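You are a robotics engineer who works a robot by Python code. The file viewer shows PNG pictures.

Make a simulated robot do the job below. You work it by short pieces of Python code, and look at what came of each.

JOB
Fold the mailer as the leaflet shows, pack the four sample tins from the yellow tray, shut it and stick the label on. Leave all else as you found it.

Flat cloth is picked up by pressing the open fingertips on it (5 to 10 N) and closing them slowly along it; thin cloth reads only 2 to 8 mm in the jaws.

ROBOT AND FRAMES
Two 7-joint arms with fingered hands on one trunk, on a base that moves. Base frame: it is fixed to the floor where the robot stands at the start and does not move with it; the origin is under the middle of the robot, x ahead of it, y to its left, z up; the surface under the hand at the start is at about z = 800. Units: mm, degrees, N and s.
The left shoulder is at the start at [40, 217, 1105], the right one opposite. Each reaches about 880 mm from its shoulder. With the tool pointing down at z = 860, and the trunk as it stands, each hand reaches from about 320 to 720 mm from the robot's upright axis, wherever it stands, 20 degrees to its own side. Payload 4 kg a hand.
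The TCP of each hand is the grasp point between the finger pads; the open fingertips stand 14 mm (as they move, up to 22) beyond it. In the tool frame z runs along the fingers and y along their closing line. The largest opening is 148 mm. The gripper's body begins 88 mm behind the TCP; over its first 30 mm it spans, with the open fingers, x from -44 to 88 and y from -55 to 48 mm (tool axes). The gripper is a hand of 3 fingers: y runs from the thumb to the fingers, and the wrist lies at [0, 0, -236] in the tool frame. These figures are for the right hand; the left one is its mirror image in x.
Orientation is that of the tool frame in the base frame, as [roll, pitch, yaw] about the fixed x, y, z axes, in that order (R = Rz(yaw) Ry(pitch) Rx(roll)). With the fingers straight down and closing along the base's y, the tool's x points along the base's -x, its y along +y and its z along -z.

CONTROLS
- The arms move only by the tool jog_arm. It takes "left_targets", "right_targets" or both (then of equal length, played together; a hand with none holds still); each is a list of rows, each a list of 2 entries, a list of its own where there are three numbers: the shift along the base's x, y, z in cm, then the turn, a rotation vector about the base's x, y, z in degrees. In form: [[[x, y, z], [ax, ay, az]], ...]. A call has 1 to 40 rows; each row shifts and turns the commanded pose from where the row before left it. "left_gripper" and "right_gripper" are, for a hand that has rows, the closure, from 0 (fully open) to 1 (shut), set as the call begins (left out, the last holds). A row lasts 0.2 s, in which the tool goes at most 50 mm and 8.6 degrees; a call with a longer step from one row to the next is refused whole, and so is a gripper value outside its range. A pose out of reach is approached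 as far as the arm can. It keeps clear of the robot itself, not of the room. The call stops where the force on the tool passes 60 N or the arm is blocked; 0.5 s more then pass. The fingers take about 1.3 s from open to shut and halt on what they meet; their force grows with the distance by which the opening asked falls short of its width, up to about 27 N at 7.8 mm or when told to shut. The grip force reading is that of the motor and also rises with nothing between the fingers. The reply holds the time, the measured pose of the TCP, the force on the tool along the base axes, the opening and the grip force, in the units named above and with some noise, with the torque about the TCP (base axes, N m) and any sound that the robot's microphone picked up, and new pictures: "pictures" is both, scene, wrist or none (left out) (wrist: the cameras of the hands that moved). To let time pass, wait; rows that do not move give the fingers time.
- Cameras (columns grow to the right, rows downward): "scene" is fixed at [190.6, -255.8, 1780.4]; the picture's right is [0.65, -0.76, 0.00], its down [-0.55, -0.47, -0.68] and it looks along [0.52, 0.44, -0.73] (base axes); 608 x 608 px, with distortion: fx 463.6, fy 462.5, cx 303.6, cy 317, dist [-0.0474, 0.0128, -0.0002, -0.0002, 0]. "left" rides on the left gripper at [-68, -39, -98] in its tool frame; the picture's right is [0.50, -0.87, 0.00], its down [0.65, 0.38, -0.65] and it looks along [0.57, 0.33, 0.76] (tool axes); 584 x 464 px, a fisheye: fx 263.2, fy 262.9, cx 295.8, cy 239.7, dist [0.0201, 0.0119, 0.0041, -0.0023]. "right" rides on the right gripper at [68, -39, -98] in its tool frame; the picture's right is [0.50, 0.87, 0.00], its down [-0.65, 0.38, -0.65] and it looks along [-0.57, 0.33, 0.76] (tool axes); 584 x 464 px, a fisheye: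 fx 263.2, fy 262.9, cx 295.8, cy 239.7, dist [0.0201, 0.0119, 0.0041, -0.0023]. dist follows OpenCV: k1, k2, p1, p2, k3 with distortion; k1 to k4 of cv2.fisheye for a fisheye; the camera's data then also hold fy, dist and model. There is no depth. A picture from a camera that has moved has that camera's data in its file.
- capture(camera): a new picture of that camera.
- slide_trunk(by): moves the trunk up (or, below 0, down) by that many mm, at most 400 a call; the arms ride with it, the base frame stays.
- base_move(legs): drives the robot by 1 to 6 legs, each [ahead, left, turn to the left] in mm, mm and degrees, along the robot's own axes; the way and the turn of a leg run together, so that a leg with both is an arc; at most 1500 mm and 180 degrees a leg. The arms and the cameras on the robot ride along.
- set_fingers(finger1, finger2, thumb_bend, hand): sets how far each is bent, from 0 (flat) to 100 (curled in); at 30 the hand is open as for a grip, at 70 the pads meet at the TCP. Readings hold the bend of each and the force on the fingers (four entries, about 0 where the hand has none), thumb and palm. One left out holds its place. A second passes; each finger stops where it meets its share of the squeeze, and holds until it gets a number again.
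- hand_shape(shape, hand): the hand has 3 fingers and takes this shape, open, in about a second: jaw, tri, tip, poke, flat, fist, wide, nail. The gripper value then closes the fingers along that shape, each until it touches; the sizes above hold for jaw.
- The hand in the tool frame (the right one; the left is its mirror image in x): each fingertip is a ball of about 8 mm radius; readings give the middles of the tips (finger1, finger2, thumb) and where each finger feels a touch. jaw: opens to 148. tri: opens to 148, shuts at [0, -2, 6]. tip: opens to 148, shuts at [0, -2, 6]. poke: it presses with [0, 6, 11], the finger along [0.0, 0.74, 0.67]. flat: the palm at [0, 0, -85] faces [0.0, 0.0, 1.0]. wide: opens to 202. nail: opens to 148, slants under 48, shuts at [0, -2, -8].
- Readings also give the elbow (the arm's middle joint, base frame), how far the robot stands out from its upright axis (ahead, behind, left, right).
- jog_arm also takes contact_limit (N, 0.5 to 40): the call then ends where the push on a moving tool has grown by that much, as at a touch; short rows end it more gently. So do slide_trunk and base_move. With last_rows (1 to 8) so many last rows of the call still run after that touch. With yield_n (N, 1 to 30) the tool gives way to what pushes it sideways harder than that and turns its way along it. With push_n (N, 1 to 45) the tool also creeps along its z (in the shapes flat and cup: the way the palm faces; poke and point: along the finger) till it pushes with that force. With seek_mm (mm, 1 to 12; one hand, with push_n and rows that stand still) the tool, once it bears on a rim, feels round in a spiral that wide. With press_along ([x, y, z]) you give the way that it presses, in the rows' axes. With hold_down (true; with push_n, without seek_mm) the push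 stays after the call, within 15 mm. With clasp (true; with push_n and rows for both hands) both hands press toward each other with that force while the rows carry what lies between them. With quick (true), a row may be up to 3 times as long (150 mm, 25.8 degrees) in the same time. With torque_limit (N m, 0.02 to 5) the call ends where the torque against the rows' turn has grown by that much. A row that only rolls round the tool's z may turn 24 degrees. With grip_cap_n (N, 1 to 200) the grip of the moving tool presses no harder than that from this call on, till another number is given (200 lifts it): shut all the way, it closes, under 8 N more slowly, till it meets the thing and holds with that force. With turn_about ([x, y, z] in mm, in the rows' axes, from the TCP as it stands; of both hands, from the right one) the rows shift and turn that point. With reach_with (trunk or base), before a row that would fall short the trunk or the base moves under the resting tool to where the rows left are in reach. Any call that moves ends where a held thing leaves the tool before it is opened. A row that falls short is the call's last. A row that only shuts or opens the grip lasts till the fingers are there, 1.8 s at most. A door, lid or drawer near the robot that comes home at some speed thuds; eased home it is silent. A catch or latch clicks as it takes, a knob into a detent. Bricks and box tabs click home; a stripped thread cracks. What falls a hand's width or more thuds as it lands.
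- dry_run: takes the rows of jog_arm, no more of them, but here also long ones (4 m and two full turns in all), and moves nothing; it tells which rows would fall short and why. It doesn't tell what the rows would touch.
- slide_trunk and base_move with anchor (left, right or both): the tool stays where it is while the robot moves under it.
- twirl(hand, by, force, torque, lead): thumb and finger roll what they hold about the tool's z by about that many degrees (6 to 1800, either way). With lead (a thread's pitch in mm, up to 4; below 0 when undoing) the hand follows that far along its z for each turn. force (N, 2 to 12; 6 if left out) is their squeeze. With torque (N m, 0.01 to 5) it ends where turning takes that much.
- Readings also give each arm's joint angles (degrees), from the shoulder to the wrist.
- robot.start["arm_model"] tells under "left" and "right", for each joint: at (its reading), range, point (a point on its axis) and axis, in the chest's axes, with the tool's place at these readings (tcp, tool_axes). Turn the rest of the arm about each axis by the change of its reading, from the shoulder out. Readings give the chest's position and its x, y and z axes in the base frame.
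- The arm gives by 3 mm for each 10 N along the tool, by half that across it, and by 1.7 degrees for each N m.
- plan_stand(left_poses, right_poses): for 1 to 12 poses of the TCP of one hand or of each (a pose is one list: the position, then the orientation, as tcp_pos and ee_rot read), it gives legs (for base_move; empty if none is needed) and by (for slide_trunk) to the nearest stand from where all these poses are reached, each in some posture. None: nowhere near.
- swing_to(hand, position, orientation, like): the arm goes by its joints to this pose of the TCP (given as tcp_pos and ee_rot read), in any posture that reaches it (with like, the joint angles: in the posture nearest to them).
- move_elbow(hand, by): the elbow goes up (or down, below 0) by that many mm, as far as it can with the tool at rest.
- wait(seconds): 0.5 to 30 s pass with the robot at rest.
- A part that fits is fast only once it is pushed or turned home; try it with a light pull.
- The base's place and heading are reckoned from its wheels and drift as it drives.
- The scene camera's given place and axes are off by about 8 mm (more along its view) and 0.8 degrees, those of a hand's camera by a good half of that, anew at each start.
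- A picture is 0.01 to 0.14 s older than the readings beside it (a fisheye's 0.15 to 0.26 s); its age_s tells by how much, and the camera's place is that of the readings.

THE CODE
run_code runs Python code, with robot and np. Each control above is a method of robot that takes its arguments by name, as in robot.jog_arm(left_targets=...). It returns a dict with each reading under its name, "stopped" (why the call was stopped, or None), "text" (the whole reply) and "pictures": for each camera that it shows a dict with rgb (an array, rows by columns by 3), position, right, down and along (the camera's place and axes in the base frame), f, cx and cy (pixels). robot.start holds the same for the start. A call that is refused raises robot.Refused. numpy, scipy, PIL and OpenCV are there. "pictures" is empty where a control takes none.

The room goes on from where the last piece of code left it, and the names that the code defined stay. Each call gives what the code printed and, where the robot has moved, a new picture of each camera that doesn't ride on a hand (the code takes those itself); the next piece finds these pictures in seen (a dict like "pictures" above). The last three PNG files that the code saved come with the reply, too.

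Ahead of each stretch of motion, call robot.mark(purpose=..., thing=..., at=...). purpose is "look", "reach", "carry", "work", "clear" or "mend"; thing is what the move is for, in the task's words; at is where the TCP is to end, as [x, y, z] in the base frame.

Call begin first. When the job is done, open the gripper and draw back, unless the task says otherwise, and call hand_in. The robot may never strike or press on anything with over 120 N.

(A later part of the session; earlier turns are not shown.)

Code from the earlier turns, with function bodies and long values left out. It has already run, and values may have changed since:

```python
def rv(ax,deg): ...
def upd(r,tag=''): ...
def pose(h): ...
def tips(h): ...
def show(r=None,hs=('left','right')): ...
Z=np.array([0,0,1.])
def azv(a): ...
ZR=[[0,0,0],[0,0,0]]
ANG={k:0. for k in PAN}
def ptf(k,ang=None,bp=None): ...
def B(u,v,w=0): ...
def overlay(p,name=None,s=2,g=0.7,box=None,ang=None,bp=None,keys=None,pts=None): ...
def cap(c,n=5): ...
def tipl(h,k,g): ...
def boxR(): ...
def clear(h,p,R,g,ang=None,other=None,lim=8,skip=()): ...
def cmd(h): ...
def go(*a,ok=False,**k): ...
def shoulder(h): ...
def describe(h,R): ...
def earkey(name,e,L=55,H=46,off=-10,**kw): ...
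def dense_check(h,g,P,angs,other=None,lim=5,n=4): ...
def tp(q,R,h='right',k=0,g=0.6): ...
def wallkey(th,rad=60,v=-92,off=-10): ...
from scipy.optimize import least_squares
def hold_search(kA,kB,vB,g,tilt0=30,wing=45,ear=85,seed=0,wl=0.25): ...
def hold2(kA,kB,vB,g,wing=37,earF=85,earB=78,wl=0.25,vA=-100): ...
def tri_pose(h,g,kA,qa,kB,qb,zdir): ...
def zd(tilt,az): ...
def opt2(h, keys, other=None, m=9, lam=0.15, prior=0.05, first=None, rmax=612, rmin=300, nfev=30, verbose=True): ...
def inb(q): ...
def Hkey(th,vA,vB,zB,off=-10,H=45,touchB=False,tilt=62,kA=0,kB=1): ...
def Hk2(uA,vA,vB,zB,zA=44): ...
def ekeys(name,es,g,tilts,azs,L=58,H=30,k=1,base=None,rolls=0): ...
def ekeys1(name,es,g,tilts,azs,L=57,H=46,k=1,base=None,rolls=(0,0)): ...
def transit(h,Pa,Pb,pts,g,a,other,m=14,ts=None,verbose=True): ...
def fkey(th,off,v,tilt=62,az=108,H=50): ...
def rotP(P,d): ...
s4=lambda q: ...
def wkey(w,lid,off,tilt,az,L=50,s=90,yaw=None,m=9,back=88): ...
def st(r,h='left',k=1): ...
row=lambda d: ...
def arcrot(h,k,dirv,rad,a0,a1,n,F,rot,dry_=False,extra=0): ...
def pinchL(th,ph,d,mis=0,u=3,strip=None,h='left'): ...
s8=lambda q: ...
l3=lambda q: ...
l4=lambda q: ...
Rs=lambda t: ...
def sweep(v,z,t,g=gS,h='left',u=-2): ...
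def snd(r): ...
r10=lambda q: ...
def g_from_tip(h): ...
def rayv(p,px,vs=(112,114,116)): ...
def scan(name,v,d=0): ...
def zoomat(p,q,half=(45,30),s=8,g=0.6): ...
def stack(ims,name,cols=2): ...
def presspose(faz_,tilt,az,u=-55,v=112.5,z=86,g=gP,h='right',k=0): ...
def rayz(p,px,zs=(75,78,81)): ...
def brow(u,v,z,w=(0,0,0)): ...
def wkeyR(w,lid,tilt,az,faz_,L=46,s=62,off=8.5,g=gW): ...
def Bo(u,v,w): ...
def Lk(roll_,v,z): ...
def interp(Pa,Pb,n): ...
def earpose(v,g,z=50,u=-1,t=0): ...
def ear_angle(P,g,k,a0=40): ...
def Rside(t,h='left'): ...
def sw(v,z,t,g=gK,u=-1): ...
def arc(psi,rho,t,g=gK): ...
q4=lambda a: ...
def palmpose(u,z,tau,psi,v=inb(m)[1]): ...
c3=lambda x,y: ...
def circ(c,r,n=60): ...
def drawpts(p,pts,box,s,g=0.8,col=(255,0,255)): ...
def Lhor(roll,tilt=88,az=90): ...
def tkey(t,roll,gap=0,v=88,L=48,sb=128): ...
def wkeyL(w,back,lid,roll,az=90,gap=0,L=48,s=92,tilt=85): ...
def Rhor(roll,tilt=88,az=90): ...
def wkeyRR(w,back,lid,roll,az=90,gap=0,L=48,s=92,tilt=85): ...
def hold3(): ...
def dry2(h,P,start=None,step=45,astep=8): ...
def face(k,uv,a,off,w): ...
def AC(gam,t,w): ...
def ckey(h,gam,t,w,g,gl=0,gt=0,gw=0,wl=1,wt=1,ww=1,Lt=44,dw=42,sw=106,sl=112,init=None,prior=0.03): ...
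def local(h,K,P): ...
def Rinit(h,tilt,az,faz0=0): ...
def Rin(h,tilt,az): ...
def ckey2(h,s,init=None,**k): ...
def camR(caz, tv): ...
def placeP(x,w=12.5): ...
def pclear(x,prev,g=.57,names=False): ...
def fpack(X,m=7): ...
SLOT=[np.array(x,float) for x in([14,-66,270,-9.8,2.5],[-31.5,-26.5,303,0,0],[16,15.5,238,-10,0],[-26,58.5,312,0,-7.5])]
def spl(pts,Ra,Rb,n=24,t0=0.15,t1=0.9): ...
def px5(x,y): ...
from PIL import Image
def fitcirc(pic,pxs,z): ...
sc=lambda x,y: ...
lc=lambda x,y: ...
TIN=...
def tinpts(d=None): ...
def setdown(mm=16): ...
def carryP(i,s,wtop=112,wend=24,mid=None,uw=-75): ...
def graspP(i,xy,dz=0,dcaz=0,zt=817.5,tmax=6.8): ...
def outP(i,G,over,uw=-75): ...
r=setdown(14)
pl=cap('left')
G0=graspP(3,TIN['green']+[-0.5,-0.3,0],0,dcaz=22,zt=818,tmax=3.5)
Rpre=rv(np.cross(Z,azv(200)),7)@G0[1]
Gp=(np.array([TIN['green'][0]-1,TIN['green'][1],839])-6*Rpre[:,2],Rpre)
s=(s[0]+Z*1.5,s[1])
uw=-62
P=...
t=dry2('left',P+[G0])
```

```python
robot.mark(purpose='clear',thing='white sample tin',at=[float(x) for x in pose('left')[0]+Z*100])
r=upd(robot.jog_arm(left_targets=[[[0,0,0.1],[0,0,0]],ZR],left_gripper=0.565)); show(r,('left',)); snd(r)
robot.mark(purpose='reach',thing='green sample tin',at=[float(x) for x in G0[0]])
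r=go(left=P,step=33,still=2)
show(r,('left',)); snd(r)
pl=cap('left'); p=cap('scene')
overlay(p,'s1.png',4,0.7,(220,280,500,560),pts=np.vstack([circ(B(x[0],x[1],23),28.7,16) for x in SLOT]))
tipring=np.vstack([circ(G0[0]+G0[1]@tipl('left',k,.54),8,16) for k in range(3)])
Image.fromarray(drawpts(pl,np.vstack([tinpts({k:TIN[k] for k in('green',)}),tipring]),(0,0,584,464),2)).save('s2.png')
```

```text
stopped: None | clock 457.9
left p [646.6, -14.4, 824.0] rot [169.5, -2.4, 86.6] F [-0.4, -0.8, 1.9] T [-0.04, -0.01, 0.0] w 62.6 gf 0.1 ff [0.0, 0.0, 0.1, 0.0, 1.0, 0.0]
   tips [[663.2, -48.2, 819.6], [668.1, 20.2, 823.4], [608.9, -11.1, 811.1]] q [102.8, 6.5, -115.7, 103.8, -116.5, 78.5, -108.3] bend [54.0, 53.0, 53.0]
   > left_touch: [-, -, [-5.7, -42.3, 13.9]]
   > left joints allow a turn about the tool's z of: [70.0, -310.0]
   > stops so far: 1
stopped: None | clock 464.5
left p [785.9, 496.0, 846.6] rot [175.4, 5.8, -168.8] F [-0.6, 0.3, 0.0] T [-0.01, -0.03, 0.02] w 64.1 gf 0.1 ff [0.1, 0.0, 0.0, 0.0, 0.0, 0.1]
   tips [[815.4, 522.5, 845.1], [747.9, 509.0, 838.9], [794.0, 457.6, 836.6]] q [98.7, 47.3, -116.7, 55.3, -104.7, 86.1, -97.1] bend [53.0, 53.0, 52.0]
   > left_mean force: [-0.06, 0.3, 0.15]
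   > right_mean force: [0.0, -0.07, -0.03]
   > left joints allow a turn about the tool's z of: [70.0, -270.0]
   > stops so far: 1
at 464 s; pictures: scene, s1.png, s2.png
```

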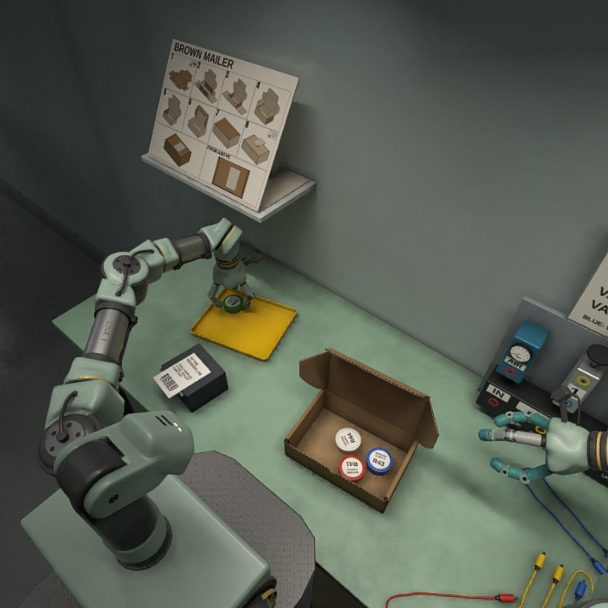

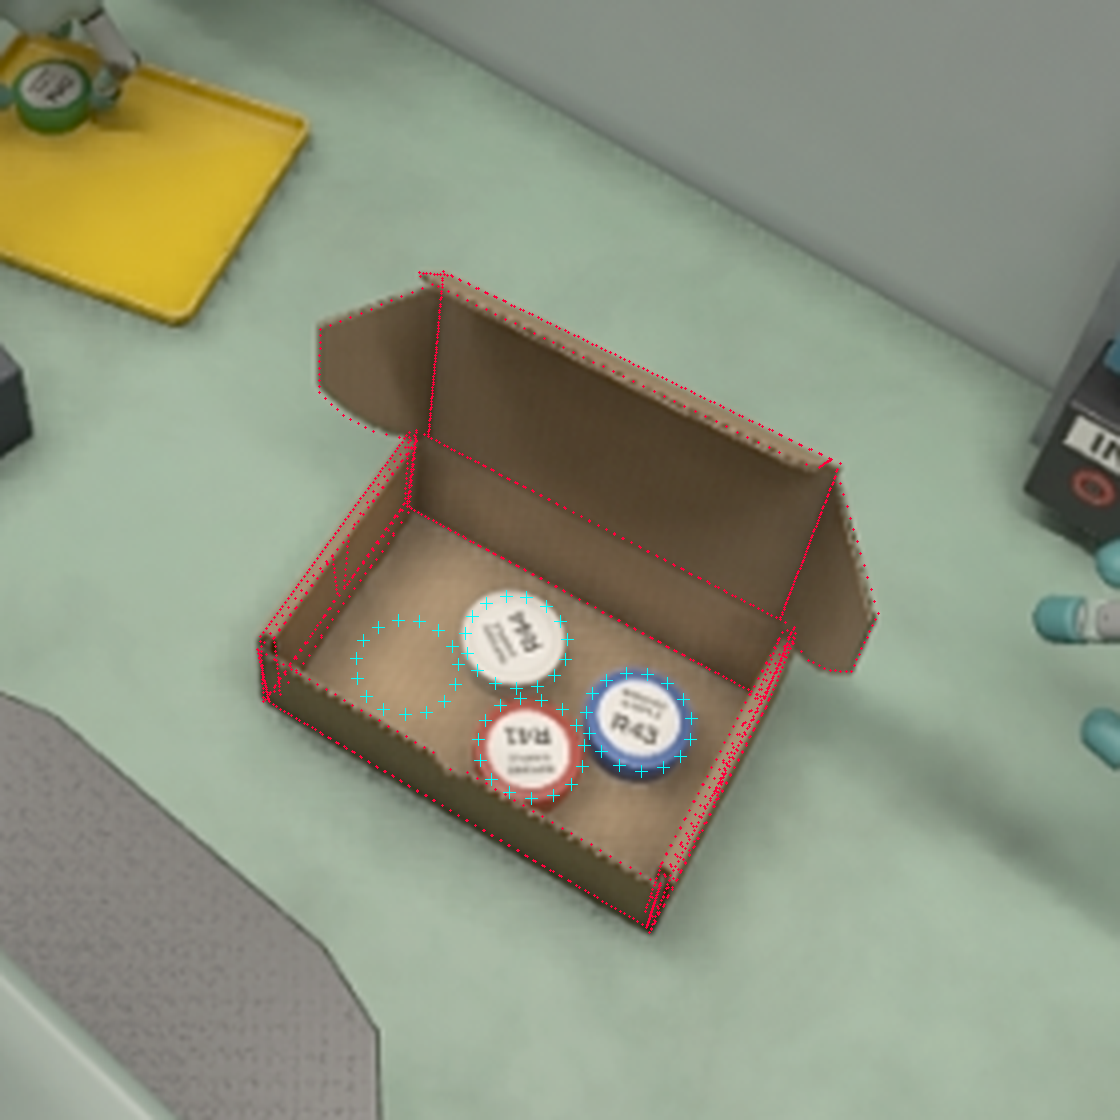

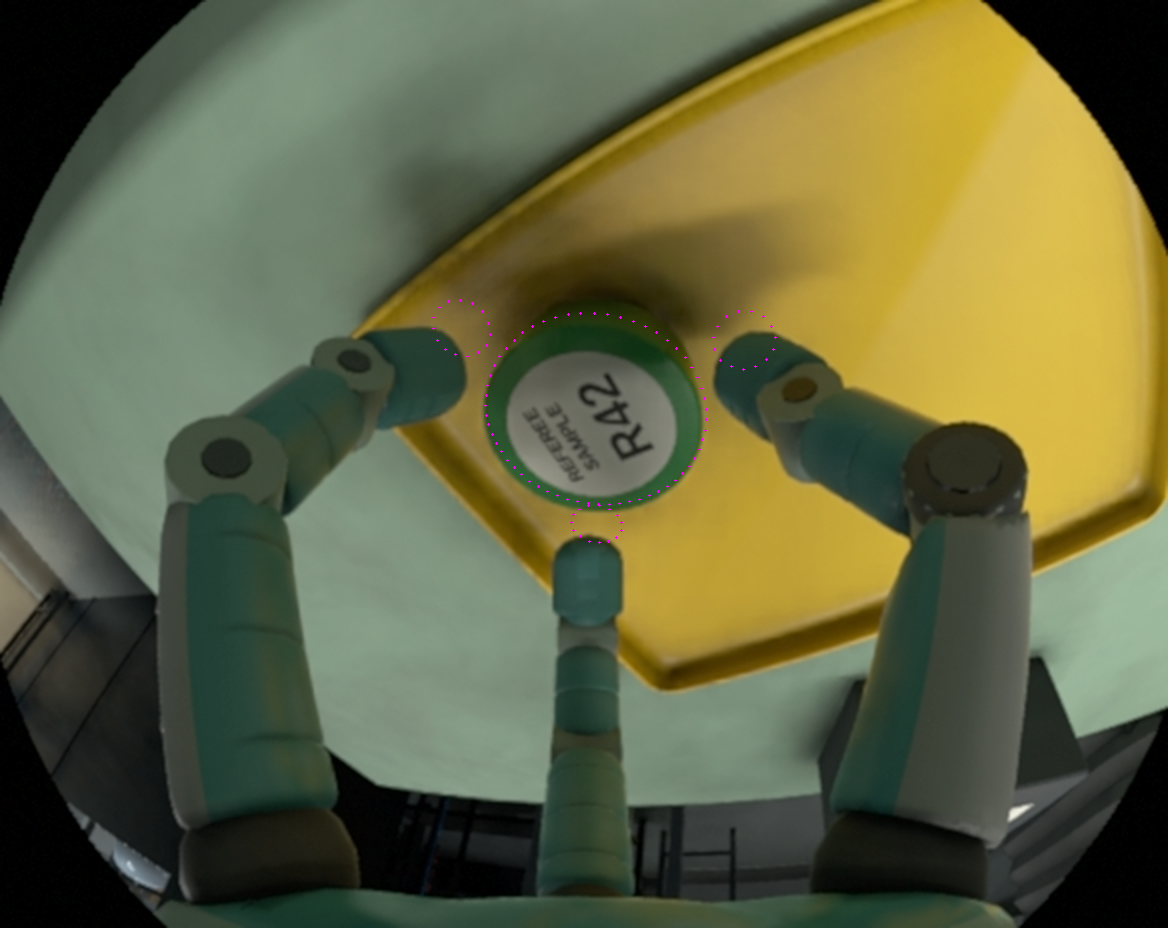

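```python
G0=graspP(3,[785.2,499.6],0,dcaz=22,zt=818,tmax=3.5)
r=go(left=[G0],step=7,astep=2.5,still=1,lg=0.53)
show(r,('left',))
r=upd(robot.jog_arm(left_targets=[ZR]*4,left_gripper=1.0,grip_cap_n=12))
show(r,('left',)); snd(r)
s=pose('left'); x=SLOT[3]; Pp=placeP(x,23); Pt=placeP(x,112)
P=spl([s[0],s[0]+[-2,0,17],s[0]+[-25,-22,26],[675,375,895],B(-85,235,125),B(-62,135,130),Pt[0]+Z*14+boxR()@[-8,8,0],Pt[0]-Z*25,Pp[0]+Z*30,Pp[0]],s[1],Pp[1],n=44,t0=0.1,t1=0.6)
dense_check('left',.62,[s]+P,ANG,('right',)+pose('right')+(.56,),14,1)
print(dry2('left',P)); print(pclear(SLOT[3],[SLOT[0],SLOT[1],[20.5,15.5]],.565,True))
for q,R in P[:8]: print((q+6*R[:,2]).round())
```

```text
stopped: None | clock 466.5
left p [785.5, 500.0, 822.6] rot [176.7, -1.2, -168.7] F [-1.0, -0.1, 0.0] T [0.01, 0.0, 0.03] w 69.5 gf 0.1 ff [0.0, 0.0, 0.1, 0.1, 0.0, 0.0]
   tips [[817.3, 528.6, 817.3], [745.9, 513.8, 818.9], [793.8, 458.4, 814.3]] q [93.1, 39.8, -117.2, 36.7, -99.2, 93.7, -112.3] bend [51.0, 52.0, 51.0]
   > left joints allow a turn about the tool's z of: [60.0, -280.0]
   > stops so far: 1
stopped: None | clock 468.2
left p [785.5, 500.0, 822.4] rot [176.7, -1.2, -168.7] F [-0.7, -0.4, -0.1] T [-0.02, 0.0, 0.03] w 54.0 gf 11.7 ff [10.1, 10.2, 0.0, 0.1, 10.0, 0.0]
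   tips [[811.3, 522.3, 817.4], [754.0, 510.8, 819.1], [792.4, 466.6, 815.2]] q [93.1, 39.8, -117.2, 36.7, -99.2, 93.7, -112.2] bend [56.0, 57.0, 55.0]
   > left_mean force: [-0.1, 0.08, -0.05]
   > left_touch: [[-25.4, 14.6, 4.1], [24.0, 13.6, 5.7], [-1.1, -27.7, 4.9]]
   > right_mean force: [0.0, 0.14, 0.08]
   > left joints allow a turn about the tool's z of: [60.0, -280.0]
   > stops so far: 1
{'0:TRAY2/f2T': -6.0, '0:SHELF/wrist': 12.0, '1:TRAY2/f2T': 2.0, '1:SHELF/wrist': 9.0, '2:TRAY2/f2T': 7.0, '2:SHELF/wrist': 11.0, '3:TRAY2/f2T': 12.0, '40:tuck/wrist': 11.0, '41:tuck/wrist': 7.0, '41:stripL/f1m': 13.0, '41:inL/f1m': 12.0, '42:front/f1m': 12.0, '42:tuck/wrist': 5.0, '42:stripL/f1m': 10.0, '42:inL/f1m': 9.0, '43:base/f2T': 11.0, '43:front/f1p': 7.0, '43:tuck/wrist': 6.0, '43:earFL/f1p': 13.0, '43:stripL/f1p': 7.0, '43:inL/f1p': 6.0, '43:table/f2T': 13.0}
every row is in reach
['0:front/f1p 5', '0:stripL/f1p 7', '0:inL/f1p 5', 'tin/f2m 0', '30:tuck/wrist 5']
[780. 496. 830.]
[771. 487. 838.]
[761. 476. 844.]
[751. 465. 848.]
[741. 454. 853.]
[731. 443. 858.]
[722. 432. 863.]
[712. 420. 867.]
at 468 s; pictures: scene
```

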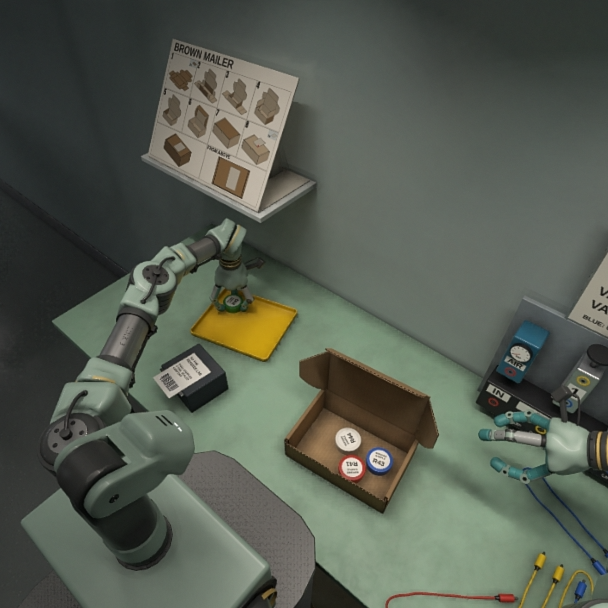

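```python
prev=[SLOT[0],np.array([-32,-23.5]),np.array([20.5,15.5])]
def f1(x): return np.r_[np.maximum(0,6-pclear(x,prev,.575)),max(0,62-np.hypot(*(x[:2]-prev[2]))),0.1*x[3],0.1*x[4]]
def jac(x):
    f0=f1(x); return np.array([(f1(x+0.3*e)-f0)/0.3 for e in np.eye(len(x))]).T
x=least_squares(f1,SLOT[3],jac=jac,max_nfev=20).x; print(x.round(1),pclear(x,prev,.575,True),np.hypot(*(x[:2]-prev[2])))
assert abs(x[0]+26)<6 and abs(x[1]-57.5)<6 and np.hypot(*x[3:5])<9.5
SLOT[3]=x; Pp=placeP(x,22); Pt=placeP(x,112)
P=spl([s[0],s[0]+[-2,0,17],s[0]+[-25,-22,26],[675,375,895],B(-85,235,125),B(-62,135,130),Pt[0]+Z*14+boxR()@[-8,8,0],Pt[0]-Z*25,Pp[0]+Z*30,Pp[0]],s[1],Pp[1],n=44,t0=0.1,t1=0.6)
robot.mark(purpose='carry',thing='green sample tin',at=[float(v) for v in placeP(x,14)[0]])
r=go(left=P,step=30,still=1)
show(r,('left',)); snd(r)
r=setdown(14)
pl=cap('left'); overlay(pl,'s2.png',2,0.7)
```

```text
[-29.8  59.1 309.9   0.6  -9.2] ['0:front/f1p 4', '0:stripL/f1p 5', '0:inL/f1p 4', 'tin/f2m 3', '30:tuck/wrist 6', '30:stripL/f1m 8', '30:inL/f1m 7'] 66.55304877908766
stopped: None | clock 474.2
left p [592.0, 21.7, 830.4] rot [171.5, -3.7, 167.7] F [0.3, 1.1, -0.3] T [-0.01, 0.02, 0.0] w 53.3 gf 12.3 ff [11.3, 10.1, 0.0, 0.1, 9.4, 0.0]
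   tips [[625.5, 33.4, 826.4], [568.0, 45.9, 829.5], [584.3, -9.9, 820.7]] q [99.5, 9.6, -109.9, 106.0, -111.9, 94.4, -37.5] bend [56.0, 57.0, 56.0]
   > left_touch: [[-25.4, 16.2, 4.8], [22.8, 14.5, 5.3], [-1.3, -28.4, 5.3]]
   > left joints allow a turn about the tool's z of: [130.0, -240.0]
   > stops so far: 1
stopped: stopped in row 4 (left hand): the force on the tool changed by as much as was asked; the commanded pose now lies on the row's line, as far along as the tool got | clock 475.5
left p [591.5, 21.5, 823.3] rot [171.5, -3.7, 167.7] F [0.5, 1.2, -0.6] T [0.0, 0.03, 0.02] w 53.8 gf 11.6 ff [11.4, 10.4, 0.0, 0.0, 9.8, 0.0]
   tips [[624.8, 33.6, 819.1], [566.7, 44.9, 821.1], [584.3, -9.0, 813.8]] q [98.8, 9.5, -110.3, 105.9, -112.5, 93.8, -37.1] bend [56.0, 56.0, 56.0]
   > left_touch: [[-24.6, 15.8, 3.7], [24.5, 14.4, 5.2], [-0.9, -26.6, 4.9]]
   > left joints allow a turn about the tool's z of: [130.0, -240.0]
   > stops so far: 1
   > stopped in row 4 (left hand): the force on the tool changed by as much as was asked; the commanded pose now lies on the row's line, as far along as the tool got
at 476 s; pictures: scene, s2.png
```

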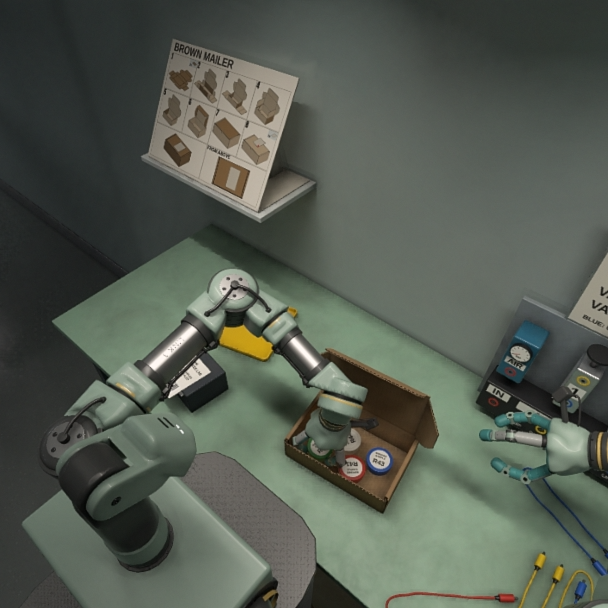

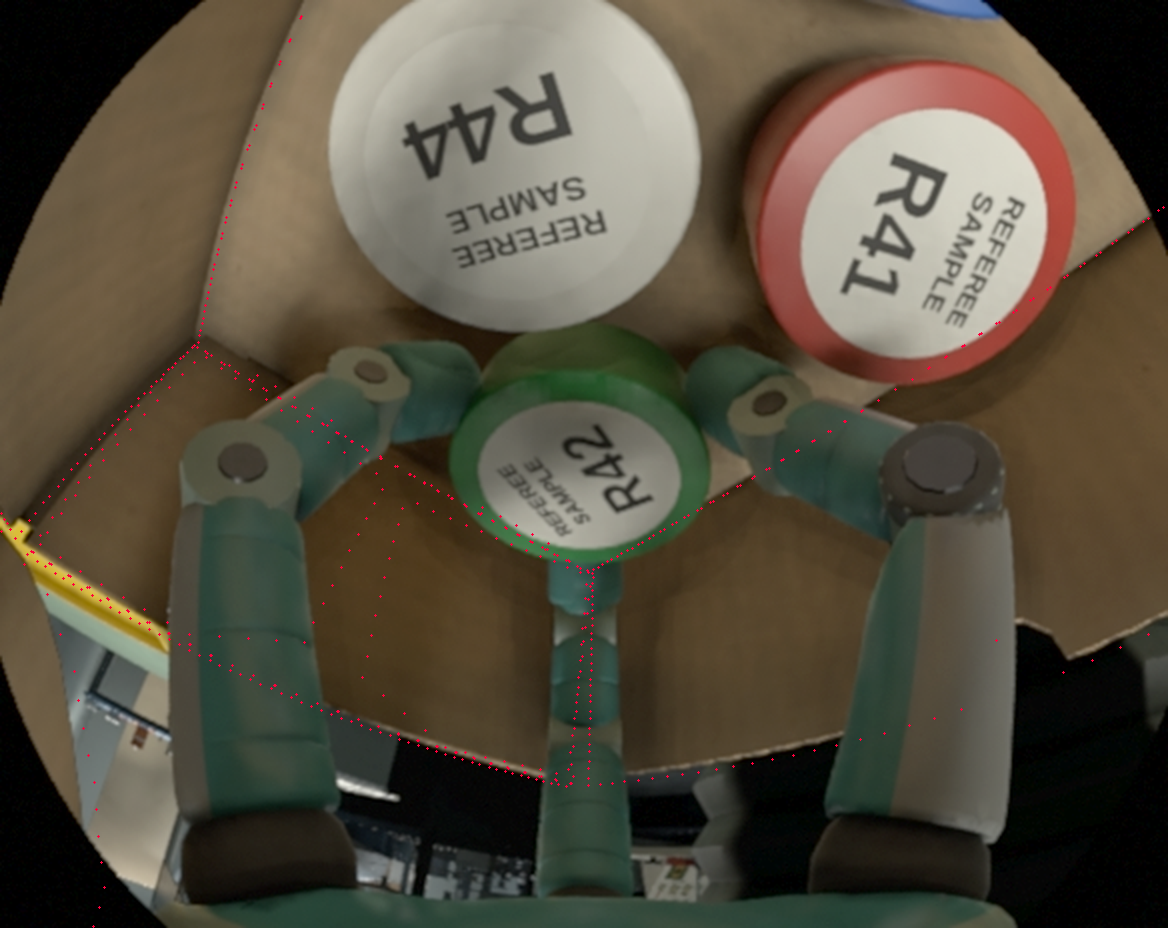

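```python
def mirror(P):
    # right-hand pose -> left-hand pose, mirrored in the box's middle plane
    Rb=boxR(); M=Rb@np.diag([1,-1,1])@Rb.T; c=B(0,0,0)
    return (c+M@(P[0]-c), M@P[1]@np.diag([-1,1,1]))
def mk(h,s,init=None,**k):
    K=ckey(h,*s,init=init,**k)
    if init is not None:
        q=(K['t'][1][1]+K['t'][2][1])/2; R=K['init'][1]
        K['init']=(q-R@(tipl(h,1,K['g'])+tipl(h,2,K['g']))/2,R)
    return K
h='right'
KR=[mk(h,(91,43,47,.36,6,6,6),Rin(h,50,298),wl=0.02,prior=0.08),
    mk(h,(86,57,70,.43,0,0,0),Rin(h,50,300),wl=0.02,prior=0.08),
    mk(h,(81,69,88,.48,0,0,0),Rin(h,48,300),wl=0.04,prior=0.08),
    mk(h,(74,81,96,.52,3,0,0),Rin(h,45,300),wl=0.15,prior=0.05),
    mk(h,(62,92,96,.52,1,0,0),wl=0.5,sl=104),
    mk(h,(50,99,95,.52,0,0,0),sl=102),
    mk(h,(40,103,94,.52,0,0,0),sl=100,dw=40),
    mk(h,(31,105,94,.52,0,0,0),sl=100,dw=38,sw=110)]
PC=opt2(h,KR,lam=0.03)
for K,P in zip(KR,PC): print(local(h,K,P), inb(P[0]).round())
PCL=[mirror(P) for P in PC]
for K,P,Q in zip(KR,PCL,PC): print(describe('left',P[1]),(P[0]-236*P[1][:,2]).round(),round(np.linalg.norm(P[0]-236*P[1][:,2]-shoulder('left'))),clear('left',*P,K['g'],K['a'],('right',)+Q+(K['g'],),5),local('left',K,P))
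```

```text
cost 7.5
tilt 56 az 296 tips [[145, -105, 211], [63, -149, 188], [67, -92, 266]] wr [ 824 -314 1160] []
tilt 57 az 305 tips [[106, -83, 201], [37, -133, 183], [37, -81, 253]] wr [ 818 -288 1147] ['tuck/f2T -1', 'wingR/f1T -1']
tilt 54 az 304 tips [[84, -73, 196], [22, -120, 177], [17, -71, 241]] wr [ 792 -276 1149] ['tuck/f2T -1', 'wingR/f1T -1']
tilt 48 az 305 tips [[62, -65, 189], [9, -115, 167], [-5, -66, 223]] wr [ 765 -258 1156] ['lid/f0T 3', 'tuck/f2T -1', 'wingR/f1T -1']
tilt 36 az 298 tips [[41, -61, 173], [-7, -115, 148], [-32, -59, 193]] wr [ 706 -237 1168] ['lid/f0T 1', 'tuck/f2T -0', 'wingR/f1T -0']
tilt 29 az 279 tips [[24, -61, 158], [-20, -115, 129], [-51, -56, 162]] wr [ 643 -227 1163] ['lid/f0T -0', 'tuck/f2T -0', 'wingR/f1T -0']
tilt 27 az 259 tips [[13, -61, 145], [-26, -116, 112], [-62, -54, 136]] wr [ 594 -219 1149] ['lid/f0T -0', 'tuck/f2T -0', 'wingR/f1T -0']
tilt 27 az 238 tips [[4, -60, 133], [-33, -116, 98], [-68, -51, 112]] wr [ 547 -205 1132] ['lid/f0T -0', 'tuck/f2T -0', 'wingR/f1T -0']
lid s137 v105 gap52.1 | tuck s42 v92 gap5.8 | wingR s113 v41 gap5.9 [  93. -120.  225.]
lid s123 v83 gap24.9 | tuck s43 v81 gap-0.1 | wingR s111 v42 gap-0.1 [  63. -103.  216.]
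lid s119 v73 gap12.8 | tuck s43 v71 gap-0.1 | wingR s110 v42 gap-0.0 [ 43. -93. 208.]
lid s114 v65 gap4.0 | tuck s44 v66 gap-0.0 | wingR s108 v43 gap-0.0 [ 24. -86. 197.]
lid s105 v61 gap1.0 | tuck s44 v59 gap0.0 | wingR s106 v42 gap0.0 [  2. -82. 176.]
lid s100 v61 gap0.0 | tuck s44 v56 gap0.0 | wingR s105 v42 gap0.0 [-16. -80. 155.]
lid s97 v61 gap0.0 | tuck s44 v54 gap0.0 | wingR s106 v40 gap0.0 [-26. -80. 136.]
lid s95 v60 gap0.0 | tuck s44 v51 gap0.0 | wingR s109 v38 gap0.0 [-34. -78. 120.]
tilt 56 az 79 [ 745.  291. 1160.] 531 [] lid s137 v105 gap52.1 | tuck s42 v92 gap5.8 | wingL s113 v41 gap5.9
tilt 57 az 70 [ 746.  264. 1147.] 529 ['tuck/f2T -1', 'wingL/f1T -1'] lid s123 v83 gap24.9 | tuck s43 v81 gap-0.1 | wingL s111 v42 gap-0.1
tilt 54 az 70 [ 724.  245. 1149.] 505 ['tuck/f2T -1', 'wingL/f1T -1'] lid s119 v73 gap12.8 | tuck s43 v71 gap-0.1 | wingL s110 v42 gap-0.0
tilt 48 az 70 [ 702.  221. 1156.] 483 ['lid/f0T 3', 'tuck/f2T -1', 'wingL/f1T -1'] lid s114 v65 gap4.0 | tuck s44 v66 gap-0.0 | wingL s108 v43 gap-0.0
tilt 36 az 77 [ 651.  186. 1168.] 435 ['lid/f0T 1', 'tuck/f2T -0', 'wingL/f1T -0'] lid s105 v61 gap1.0 | tuck s44 v59 gap0.0 | wingL s106 v42 gap0.0
tilt 29 az 95 [ 592.  160. 1163.] 379 ['lid/f0T -0', 'tuck/f2T -0', 'wingL/f1T -0'] lid s100 v61 gap0.0 | tuck s44 v56 gap0.0 | wingL s105 v42 gap0.0
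tilt 27 az 116 [ 547.  140. 1149.] 337 ['lid/f0T -0', 'tuck/f2T -0', 'wingL/f1T -0'] lid s97 v61 gap0.0 | tuck s44 v54 gap0.0 | wingL s106 v40 gap0.0
tilt 27 az 137 [ 506.  114. 1132.] 303 ['lid/f0T -0', 'tuck/f2T -0', 'wingL/f1T -0'] lid s95 v60 gap0.0 | tuck s44 v51 gap0.0 | wingL s109 v38 gap0.0
at 476 s; pictures: none, as the robot has not moved
```

```python
s=pose('left'); s=(s[0]+Z*1,s[1])
RL0=PCL[0][1]; PLa=(B(68,200,238),RL0)
PL1=spl([s[0],s[0]+Z*35,s[0]+Z*75,s[0]+Z*120,B(-45,150,185),B(10,225,225),PLa[0]],s[1],RL0,n=30,t0=0.3,t1=1.0)
dense_check('left',.575,[s]+PL1,ANG,('right',)+pose('right')+(.56,),20,1)
print(dry2('left',PL1))
PLb=spl([PLa[0],B(92,165,238),PCL[0][0]],RL0,RL0,n=8)
sr=pose('right'); PRb=spl([sr[0],B(92,-190,238),PC[0][0]],sr[1],PC[0][1],n=8,t0=0,t1=0.8)
dense_check('left',.36,[PLa]+PLb,ANG,None,14,2); dense_check('right',.36,[sr]+PRb,ANG,None,14,2)
print(dry2('left',PL1+PLb+PCL[1:])); print(dry2('right',PRb+PC[1:]))
```

```text
{'0:base/f2T': 14.0, '0:front/f1m': 6.0, '0:tuck/wrist': 7.0, '0:earFL/f1m': 12.0, '0:outL/f1m': 14.0, '0:stripL/f1m': 6.0, '0:inL/f1m': 5.0, '0:table/f2T': 16.0, '1:front/f1m': 9.0, '1:tuck/wrist': 7.0, '1:earFL/f1m': 13.0, '1:outL/f1m': 15.0, '1:stripL/f1m': 8.0, '1:inL/f1m': 7.0, '2:front/f1m': 11.0, '2:tuck/wrist': 8.0, '2:earFL/f1m': 14.0, '2:outL/f1m': 17.0, '2:stripL/f1m': 9.0, '2:inL/f1m': 8.0, '3:front/f1d': 15.0, '3:tuck/wrist': 11.0, '3:earFL/f1d': 18.0, '3:outL/f1d': 19.0, '3:stripL/f1d': 12.0, '3:inL/f1d': 11.0, '4:front/f1d': 19.0, '4:tuck/wrist': 14.0, '4:stripL/f1d': 15.0, '4:inL/f1d': 15.0, '5:tuck/wrist': 17.0, '5:stripL/f1T': 20.0, '5:inL/f1T': 19.0, '10:tuck/cam': 18.0, '11:tuck/cam': 13.0, '12:tuck/cam': 8.0, '13:tuck/cam': 2.0, '14:tuck/cam': -1.0, '14:wingL/f0p': 16.0, '15:tuck/cam': -0.0, '15:wingL/f0m':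 10.0, '16:tuck/cam': 3.0, '16:wingL/f0m': 3.0, '17:tuck/cam': 14.0, '17:wingL/f0m': 1.0, '18:wingL/f0m': 4.0, '19:wingL/f0d': 10.0, '20:wingL/f0d': 15.0, '21:wingL/f0T': 18.0}
every row is in reach
{'5:tuck/f2T': 9.0, '6:tuck/f2T': 7.0, '6:wingL/f1T': 13.0, '7:tuck/f2T': 5.0, '7:wingL/f1T': 5.0}
{'6:tuck/f2T': 7.0, '7:tuck/f2T': 5.0, '7:wingR/f1T': 5.0}
every row is in reach
every row is in reach
at 476 s; pictures: scene
```

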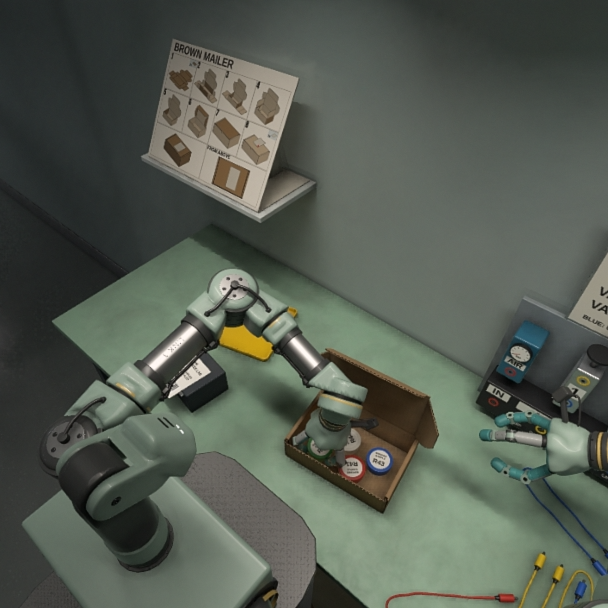

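```python
PLa=(B(66,205,238),RL0)
PL1=spl([s[0],s[0]+Z*35,s[0]+Z*75,B(-40,62,140),B(-62,160,155),B(-15,250,205),PLa[0]],s[1],RL0,n=30,t0=0.27,t1=0.95)
dense_check('left',.575,PL1[5:],ANG,('right',)+pose('right')+(.56,),22,1)
print(dry2('left',PL1))
PLb=spl([PLa[0],B(94,168,240),PCL[0][0]],RL0,RL0,n=8)
dense_check('left',.36,[PLa]+PLb,ANG,None,14,2)
for q,R in PL1[::3]: print(inb(q).round(),describe('left',R),(q-236*R[:,2]).round())
```

```text
{'6:tuck/cam': 22.0, '7:tuck/cam': 18.0, '7:wingL/f0p': 15.0, '8:tuck/cam': 14.0, '8:wingL/f0p': 10.0, '9:tuck/cam': 16.0, '9:wingL/f0p': 13.0, '10:wingL/f0m': 21.0}
every row is in reach
{'5:tuck/f2T': 11.0, '6:tuck/f2T': 7.0, '6:wingL/f1T': 13.0, '7:tuck/f2T': 5.0, '7:wingL/f1T': 5.0}
[-30.  58.  35.] tilt 9 az 281 [ 599.  -16. 1070.]
[-31.  58.  73.] tilt 9 az 281 [ 598.  -16. 1108.]
[-34.  60. 111.] tilt 9 az 281 [ 595.  -14. 1146.]
[-44.  83. 138.] tilt 8 az 283 [ 583.   14. 1174.]
[-50. 119. 150.] tilt 2 az 9 [ 573.   81. 1187.]
[-49. 155. 161.] tilt 13 az 77 [ 573.  166. 1193.]
[-40. 189. 175.] tilt 27 az 80 [ 584.  256. 1188.]
[-20. 216. 193.] tilt 40 az 80 [ 609.  330. 1175.]
[ 11. 224. 213.] tilt 51 az 79 [ 646.  371. 1164.]
[ 45. 215. 229.] tilt 56 az 79 [ 684.  379. 1164.]
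at 476 s; pictures: scene
```

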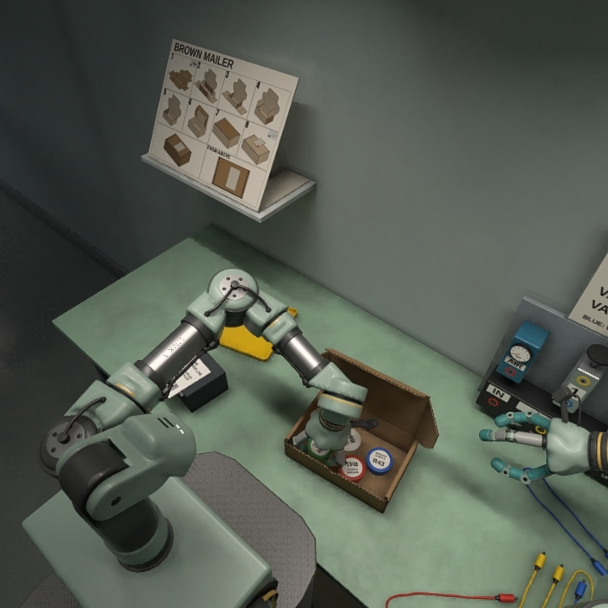

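```python
robot.mark(purpose='clear',thing='green sample tin',at=[float(x) for x in pose('left')[0]+Z*100])
r=upd(robot.jog_arm(left_targets=[[[0,0,0.1],[0,0,0]],ZR],left_gripper=0.57)); show(r,('left',)); snd(r)
robot.mark(purpose='reach',thing='lid of the mailer (its corners)',at=[float(x) for x in PCL[0][0]])
r=go(left=PL1,step=28,astep=6.5,still=2)
show(r,('left',)); snd(r)
pl=cap('left'); p=cap('scene'); pr=cap('right')
overlay(p,'s1.png',4,0.7,(220,280,500,560))
overlay(pl,'s2.png',2,0.7)
overlay(pr,'s0.png',2,0.7)
```

```text
stopped: None | clock 476.5
left p [591.5, 21.8, 824.0] rot [171.5, -3.7, 167.7] F [0.2, -0.2, 0.6] T [0.01, 0.01, -0.01] w 61.6 gf 0.1 ff [0.0, 0.1, 0.0, 0.0, 0.0, 0.0]
   tips [[628.4, 35.2, 818.8], [563.2, 48.6, 823.6], [582.9, -13.2, 814.4]] q [98.9, 9.5, -110.3, 105.8, -112.4, 93.9, -37.2] bend [53.0, 54.0, 53.0]
   > left joints allow a turn about the tool's z of: [130.0, -240.0]
   > stops so far: 1
stopped: None | clock 481.3
left p [668.8, 180.0, 1040.3] rot [-125.3, 13.8, 158.8] F [0.2, -0.1, 0.3] T [0.0, -0.02, -0.02] w 64.4 gf 0.1 ff [0.0, 0.1, 0.0, 0.0, 0.0, 0.1]
   tips [[706.5, 172.6, 1029.3], [645.2, 197.0, 1012.8], [652.6, 157.6, 1067.7]] q [92.9, 54.3, -82.0, 87.4, -65.3, 93.6, -113.8] bend [53.0, 53.0, 52.0]
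   > left_mean force: [0.21, 0.18, 0.09]
   > right_mean force: [-0.01, 0.08, -0.01]
   > left joints allow a turn about the tool's z of: [60.0, -310.0]
   > stops so far: 1
at 481 s; pictures: scene, s1.png, s2.png, s0.png
```

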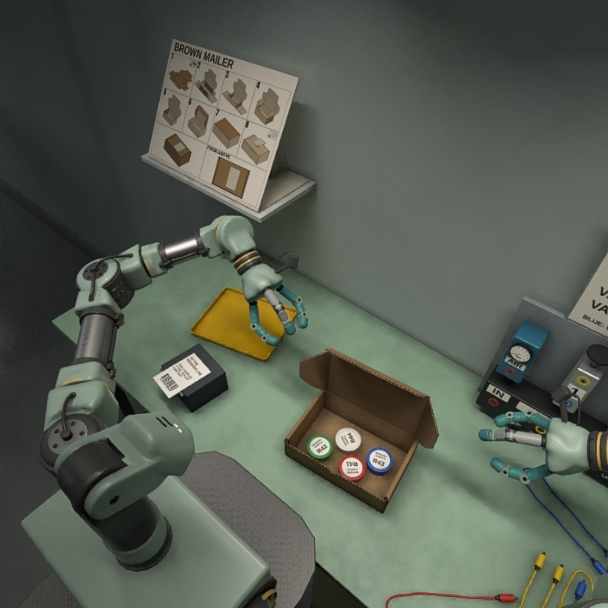

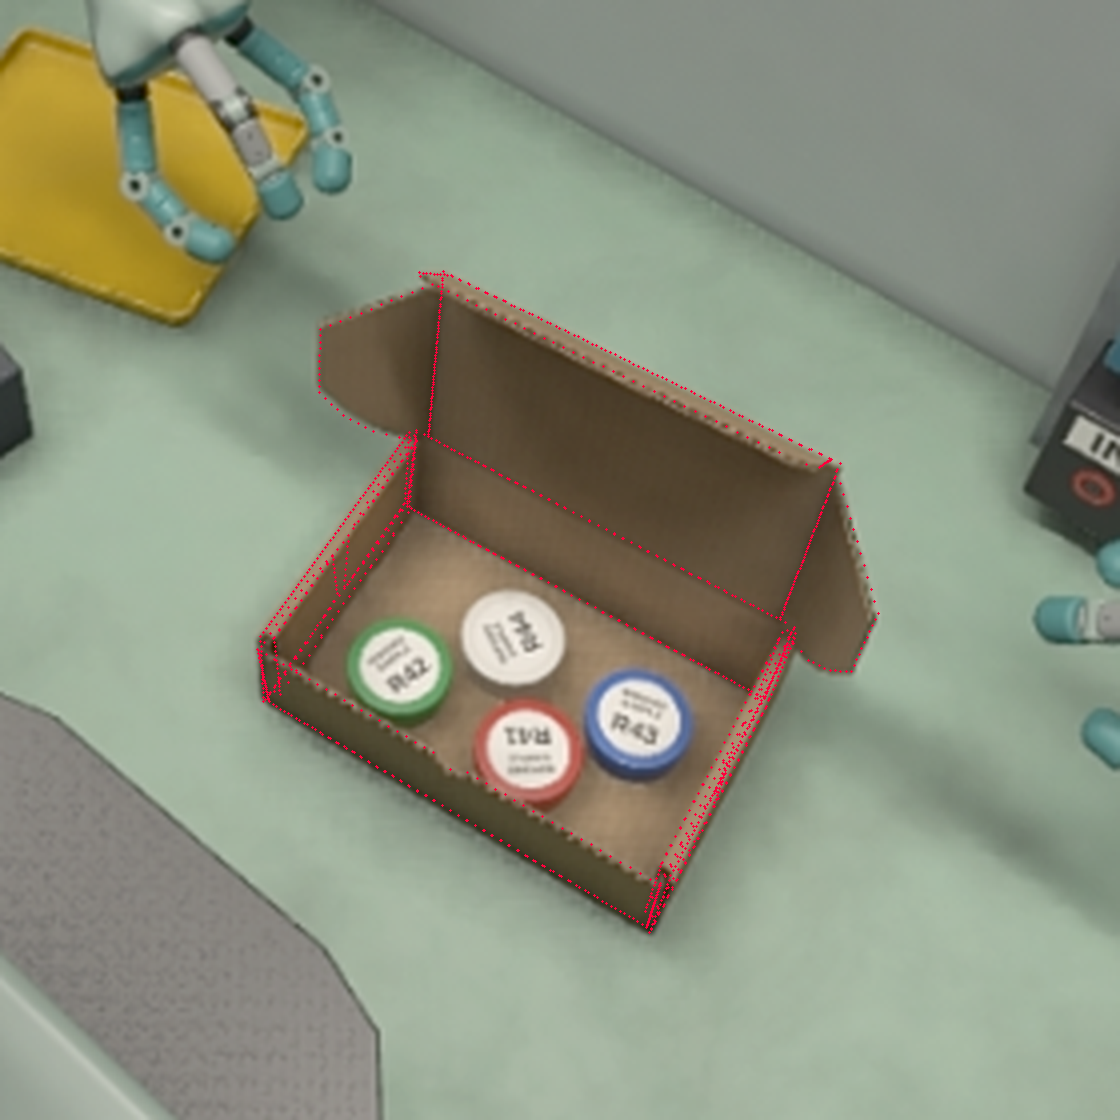

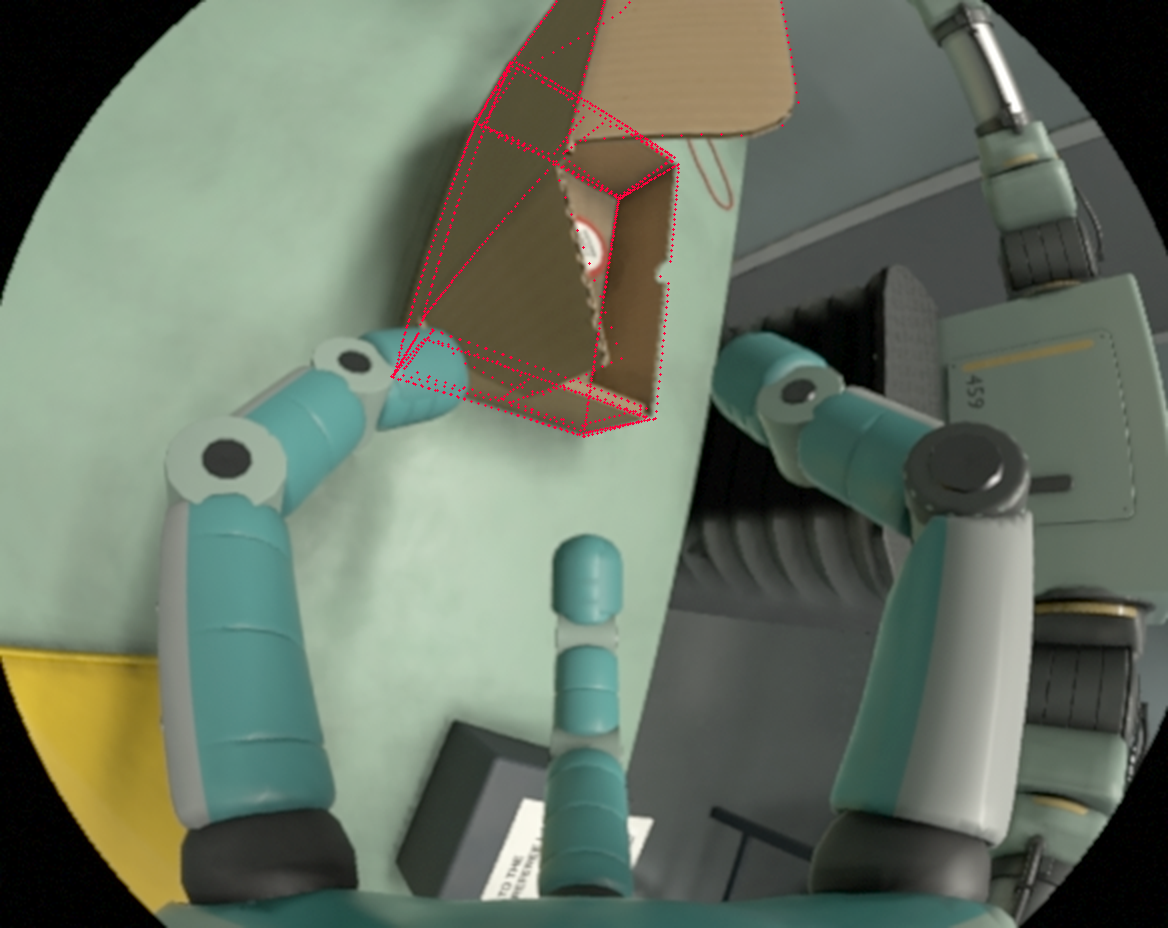

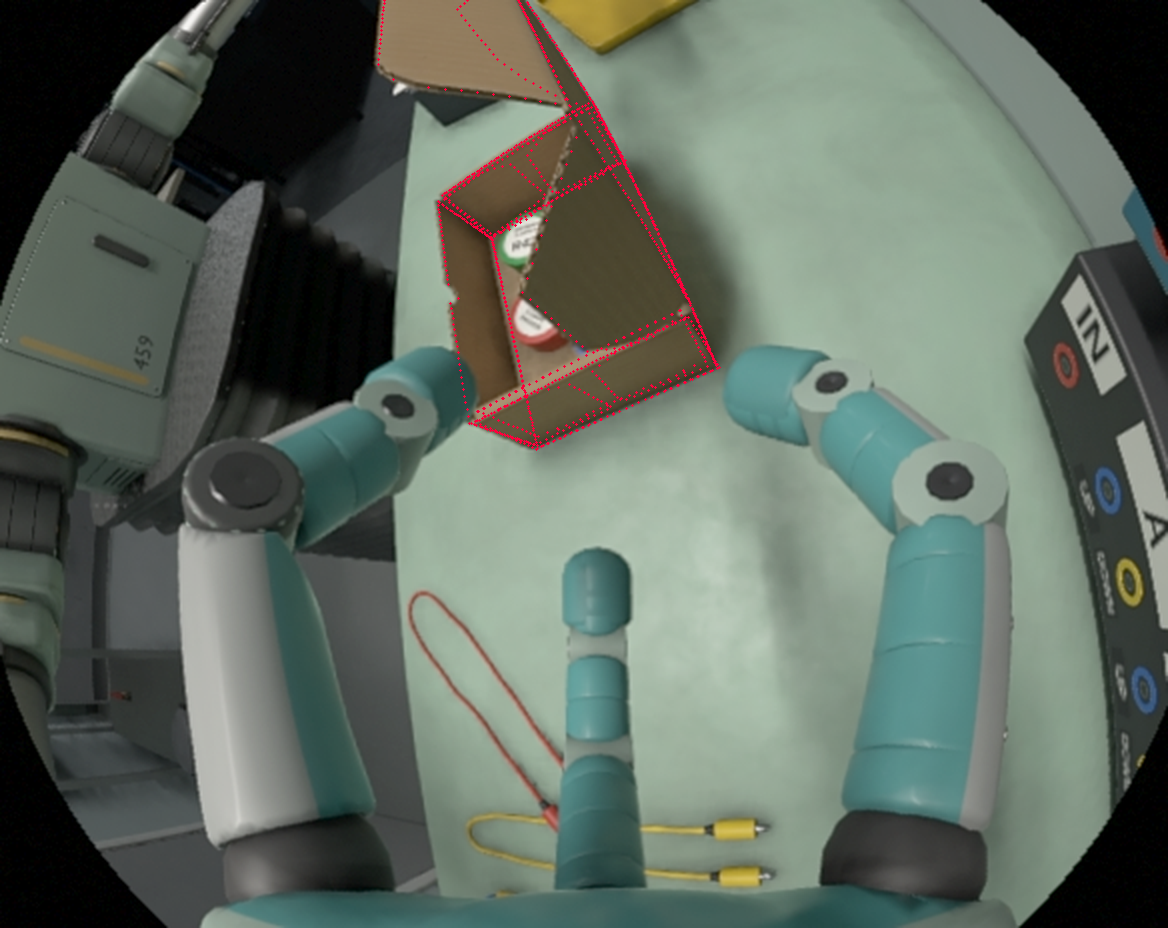

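```python
PLb=spl([pose('left')[0],B(94,168,240),PCL[0][0]],pose('left')[1],RL0,n=8)
sr=pose('right'); PRb=spl([sr[0],B(92,-190,238),PC[0][0]],sr[1],PC[0][1],n=8,t0=0,t1=0.8)
r=go(left=PLb,right=PRb,lg=.36,rg=.36,step=22,astep=6,grip_cap_n=200)
show(r); snd(r)
def loc_now(a):
    for h in('left','right'):
        wk='wingL' if h=='left' else 'wingR'; T=tips(h); o=[]
        for k,pn in((0,'lid'),(2,'tuck'),(1,wk)):
            R,t=ptf(pn,a); x=R.T@(np.array(T[k])-t)
            o.append('%s s%.0f v%.0f gap%.1f'%(pn,x[0]-(300 if pn=='tuck' else 151),abs(x[1])-(109.5 if pn==wk else 0),-x[2]-9.5))
        print(h,' | '.join(o))
loc_now(ANG)
```

```text
stopped: None | clock 483.5
left p [705.0, 99.3, 1027.0] rot [-125.3, 13.7, 159.0] F [0.4, -0.1, -0.2] T [-0.02, -0.01, -0.02] w 94.2 gf 0.0 ff [0.1, 0.1, 0.0, 0.0, 0.0, 0.1]
   tips [[757.6, 91.2, 1012.7], [671.2, 124.4, 991.1], [682.8, 68.6, 1068.3]] q [91.5, 42.7, -82.5, 82.6, -65.2, 85.7, -107.7] bend [45.0, 44.0, 45.0]
right p [738.8, -138.0, 1028.4] rot [-125.2, -14.0, 36.0] F [-0.1, -0.2, -0.2] T [0.0, 0.01, 0.0] w 94.1 gf 0.1 ff [0.0, 0.1, 0.0, 0.0, 0.0, 0.1]
   tips [[788.6, -115.7, 1014.0], [712.7, -170.7, 990.6], [710.2, -114.2, 1068.0]] q [94.4, 31.0, -88.2, 50.5, -75.4, 122.0, -148.5] bend [45.0, 45.0, 45.0]
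   > left joints allow a turn about the tool's z of: [60.0, -310.0]
   > right joints allow a turn about the tool's z of: [340.0, -20.0]
   > stops so far: 1
left lid s136 v106 gap50.6 | tuck s43 v93 gap5.8 | wingL s113 v43 gap5.6
right lid s138 v104 gap54.6 | tuck s40 v92 gap8.2 | wingR s113 v40 gap6.8
at 483 s; pictures: scene
```

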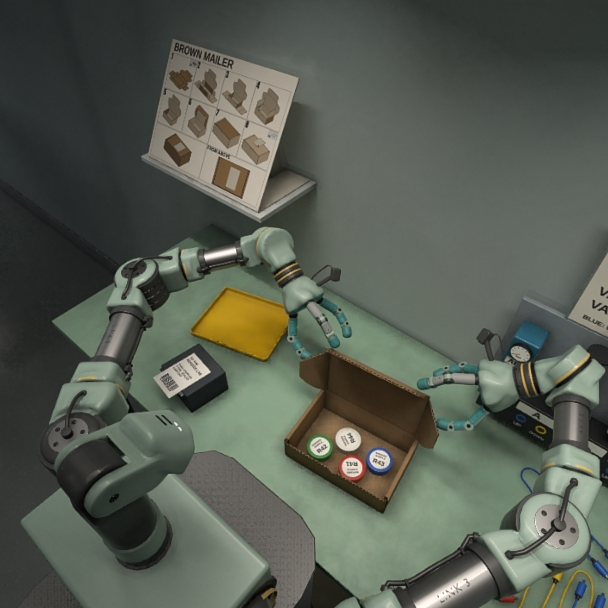

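```python
robot.mark(purpose='work',thing='lid of the mailer, with wings and tuck (shut it)',at=[float(x) for x in PC[-1][0]])
def both(i0,i1,g=None,step=10,astep=4,still=1):
    st0={'left':cmd('left'),'right':cmd('right')}
    r=go(left=PCL[i0:i1+1],right=PC[i0:i1+1],start=st0,lg=g,rg=g,step=step,astep=astep,still=still,ok=True)
    show(r); snd(r); loc_now(KR[i1]['a']); return r
def look3(a):
    global p,pl,pr
    pl=cap('left'); p=cap('scene'); pr=cap('right')
    overlay(p,'s1.png',4,0.7,(220,280,500,560),ang=a); overlay(pl,'s2.png',2,0.7,ang=a); overlay(pr,'s0.png',2,0.7,ang=a)
print(cmd('left')[0]-PCL[0][0],cmd('right')[0]-PC[0][0])
r=both(1,1,.43)
look3(KR[1]['a'])
```

```text
[-0.82 -0.42 -0.25] [-1.63 -0.83  1.29]
stopped: None | clock 486.0
left p [678.6, 78.5, 1018.0] rot [-123.9, 11.8, 152.1] F [0.7, 0.8, 0.2] T [0.03, -0.02, -0.06] w 84.3 gf 0.0 ff [0.0, 1.2, 0.0, 0.1, 0.1, 0.1]
   tips [[724.5, 64.4, 1003.3], [649.0, 105.0, 984.9], [656.5, 52.5, 1055.2]] q [90.3, 40.3, -82.8, 83.2, -64.3, 89.7, -111.6] bend [47.0, 47.0, 47.0]
right p [706.0, -127.3, 1017.2] rot [-124.2, -11.4, 42.7] F [1.2, -1.6, 0.0] T [-0.03, -0.04, 0.04] w 83.4 gf 0.0 ff [0.0, 1.4, 0.1, 0.0, 0.0, 0.0]
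   tips [[747.3, -101.9, 1001.3], [684.0, -159.1, 984.8], [678.0, -108.9, 1054.6]] q [93.8, 30.7, -89.5, 55.6, -76.0, 125.1, -150.2] bend [47.0, 48.0, 47.0]
   > left_touch: [-, [48.1, 22.1, 15.2], -]
   > right_touch: [-, [-45.9, 21.4, 16.2], -]
   > left joints allow a turn about the tool's z of: [60.0, -320.0]
   > right joints allow a turn about the tool's z of: [340.0, -20.0]
   > stops so far: 1
left lid s124 v83 gap25.5 | tuck s42 v80 gap0.4 | wingL s110 v42 gap0.6
right lid s122 v85 gap26.4 | tuck s42 v83 gap0.1 | wingR s110 v41 gap0.6
at 486 s; pictures: scene, s1.png, s2.png, s0.png
```

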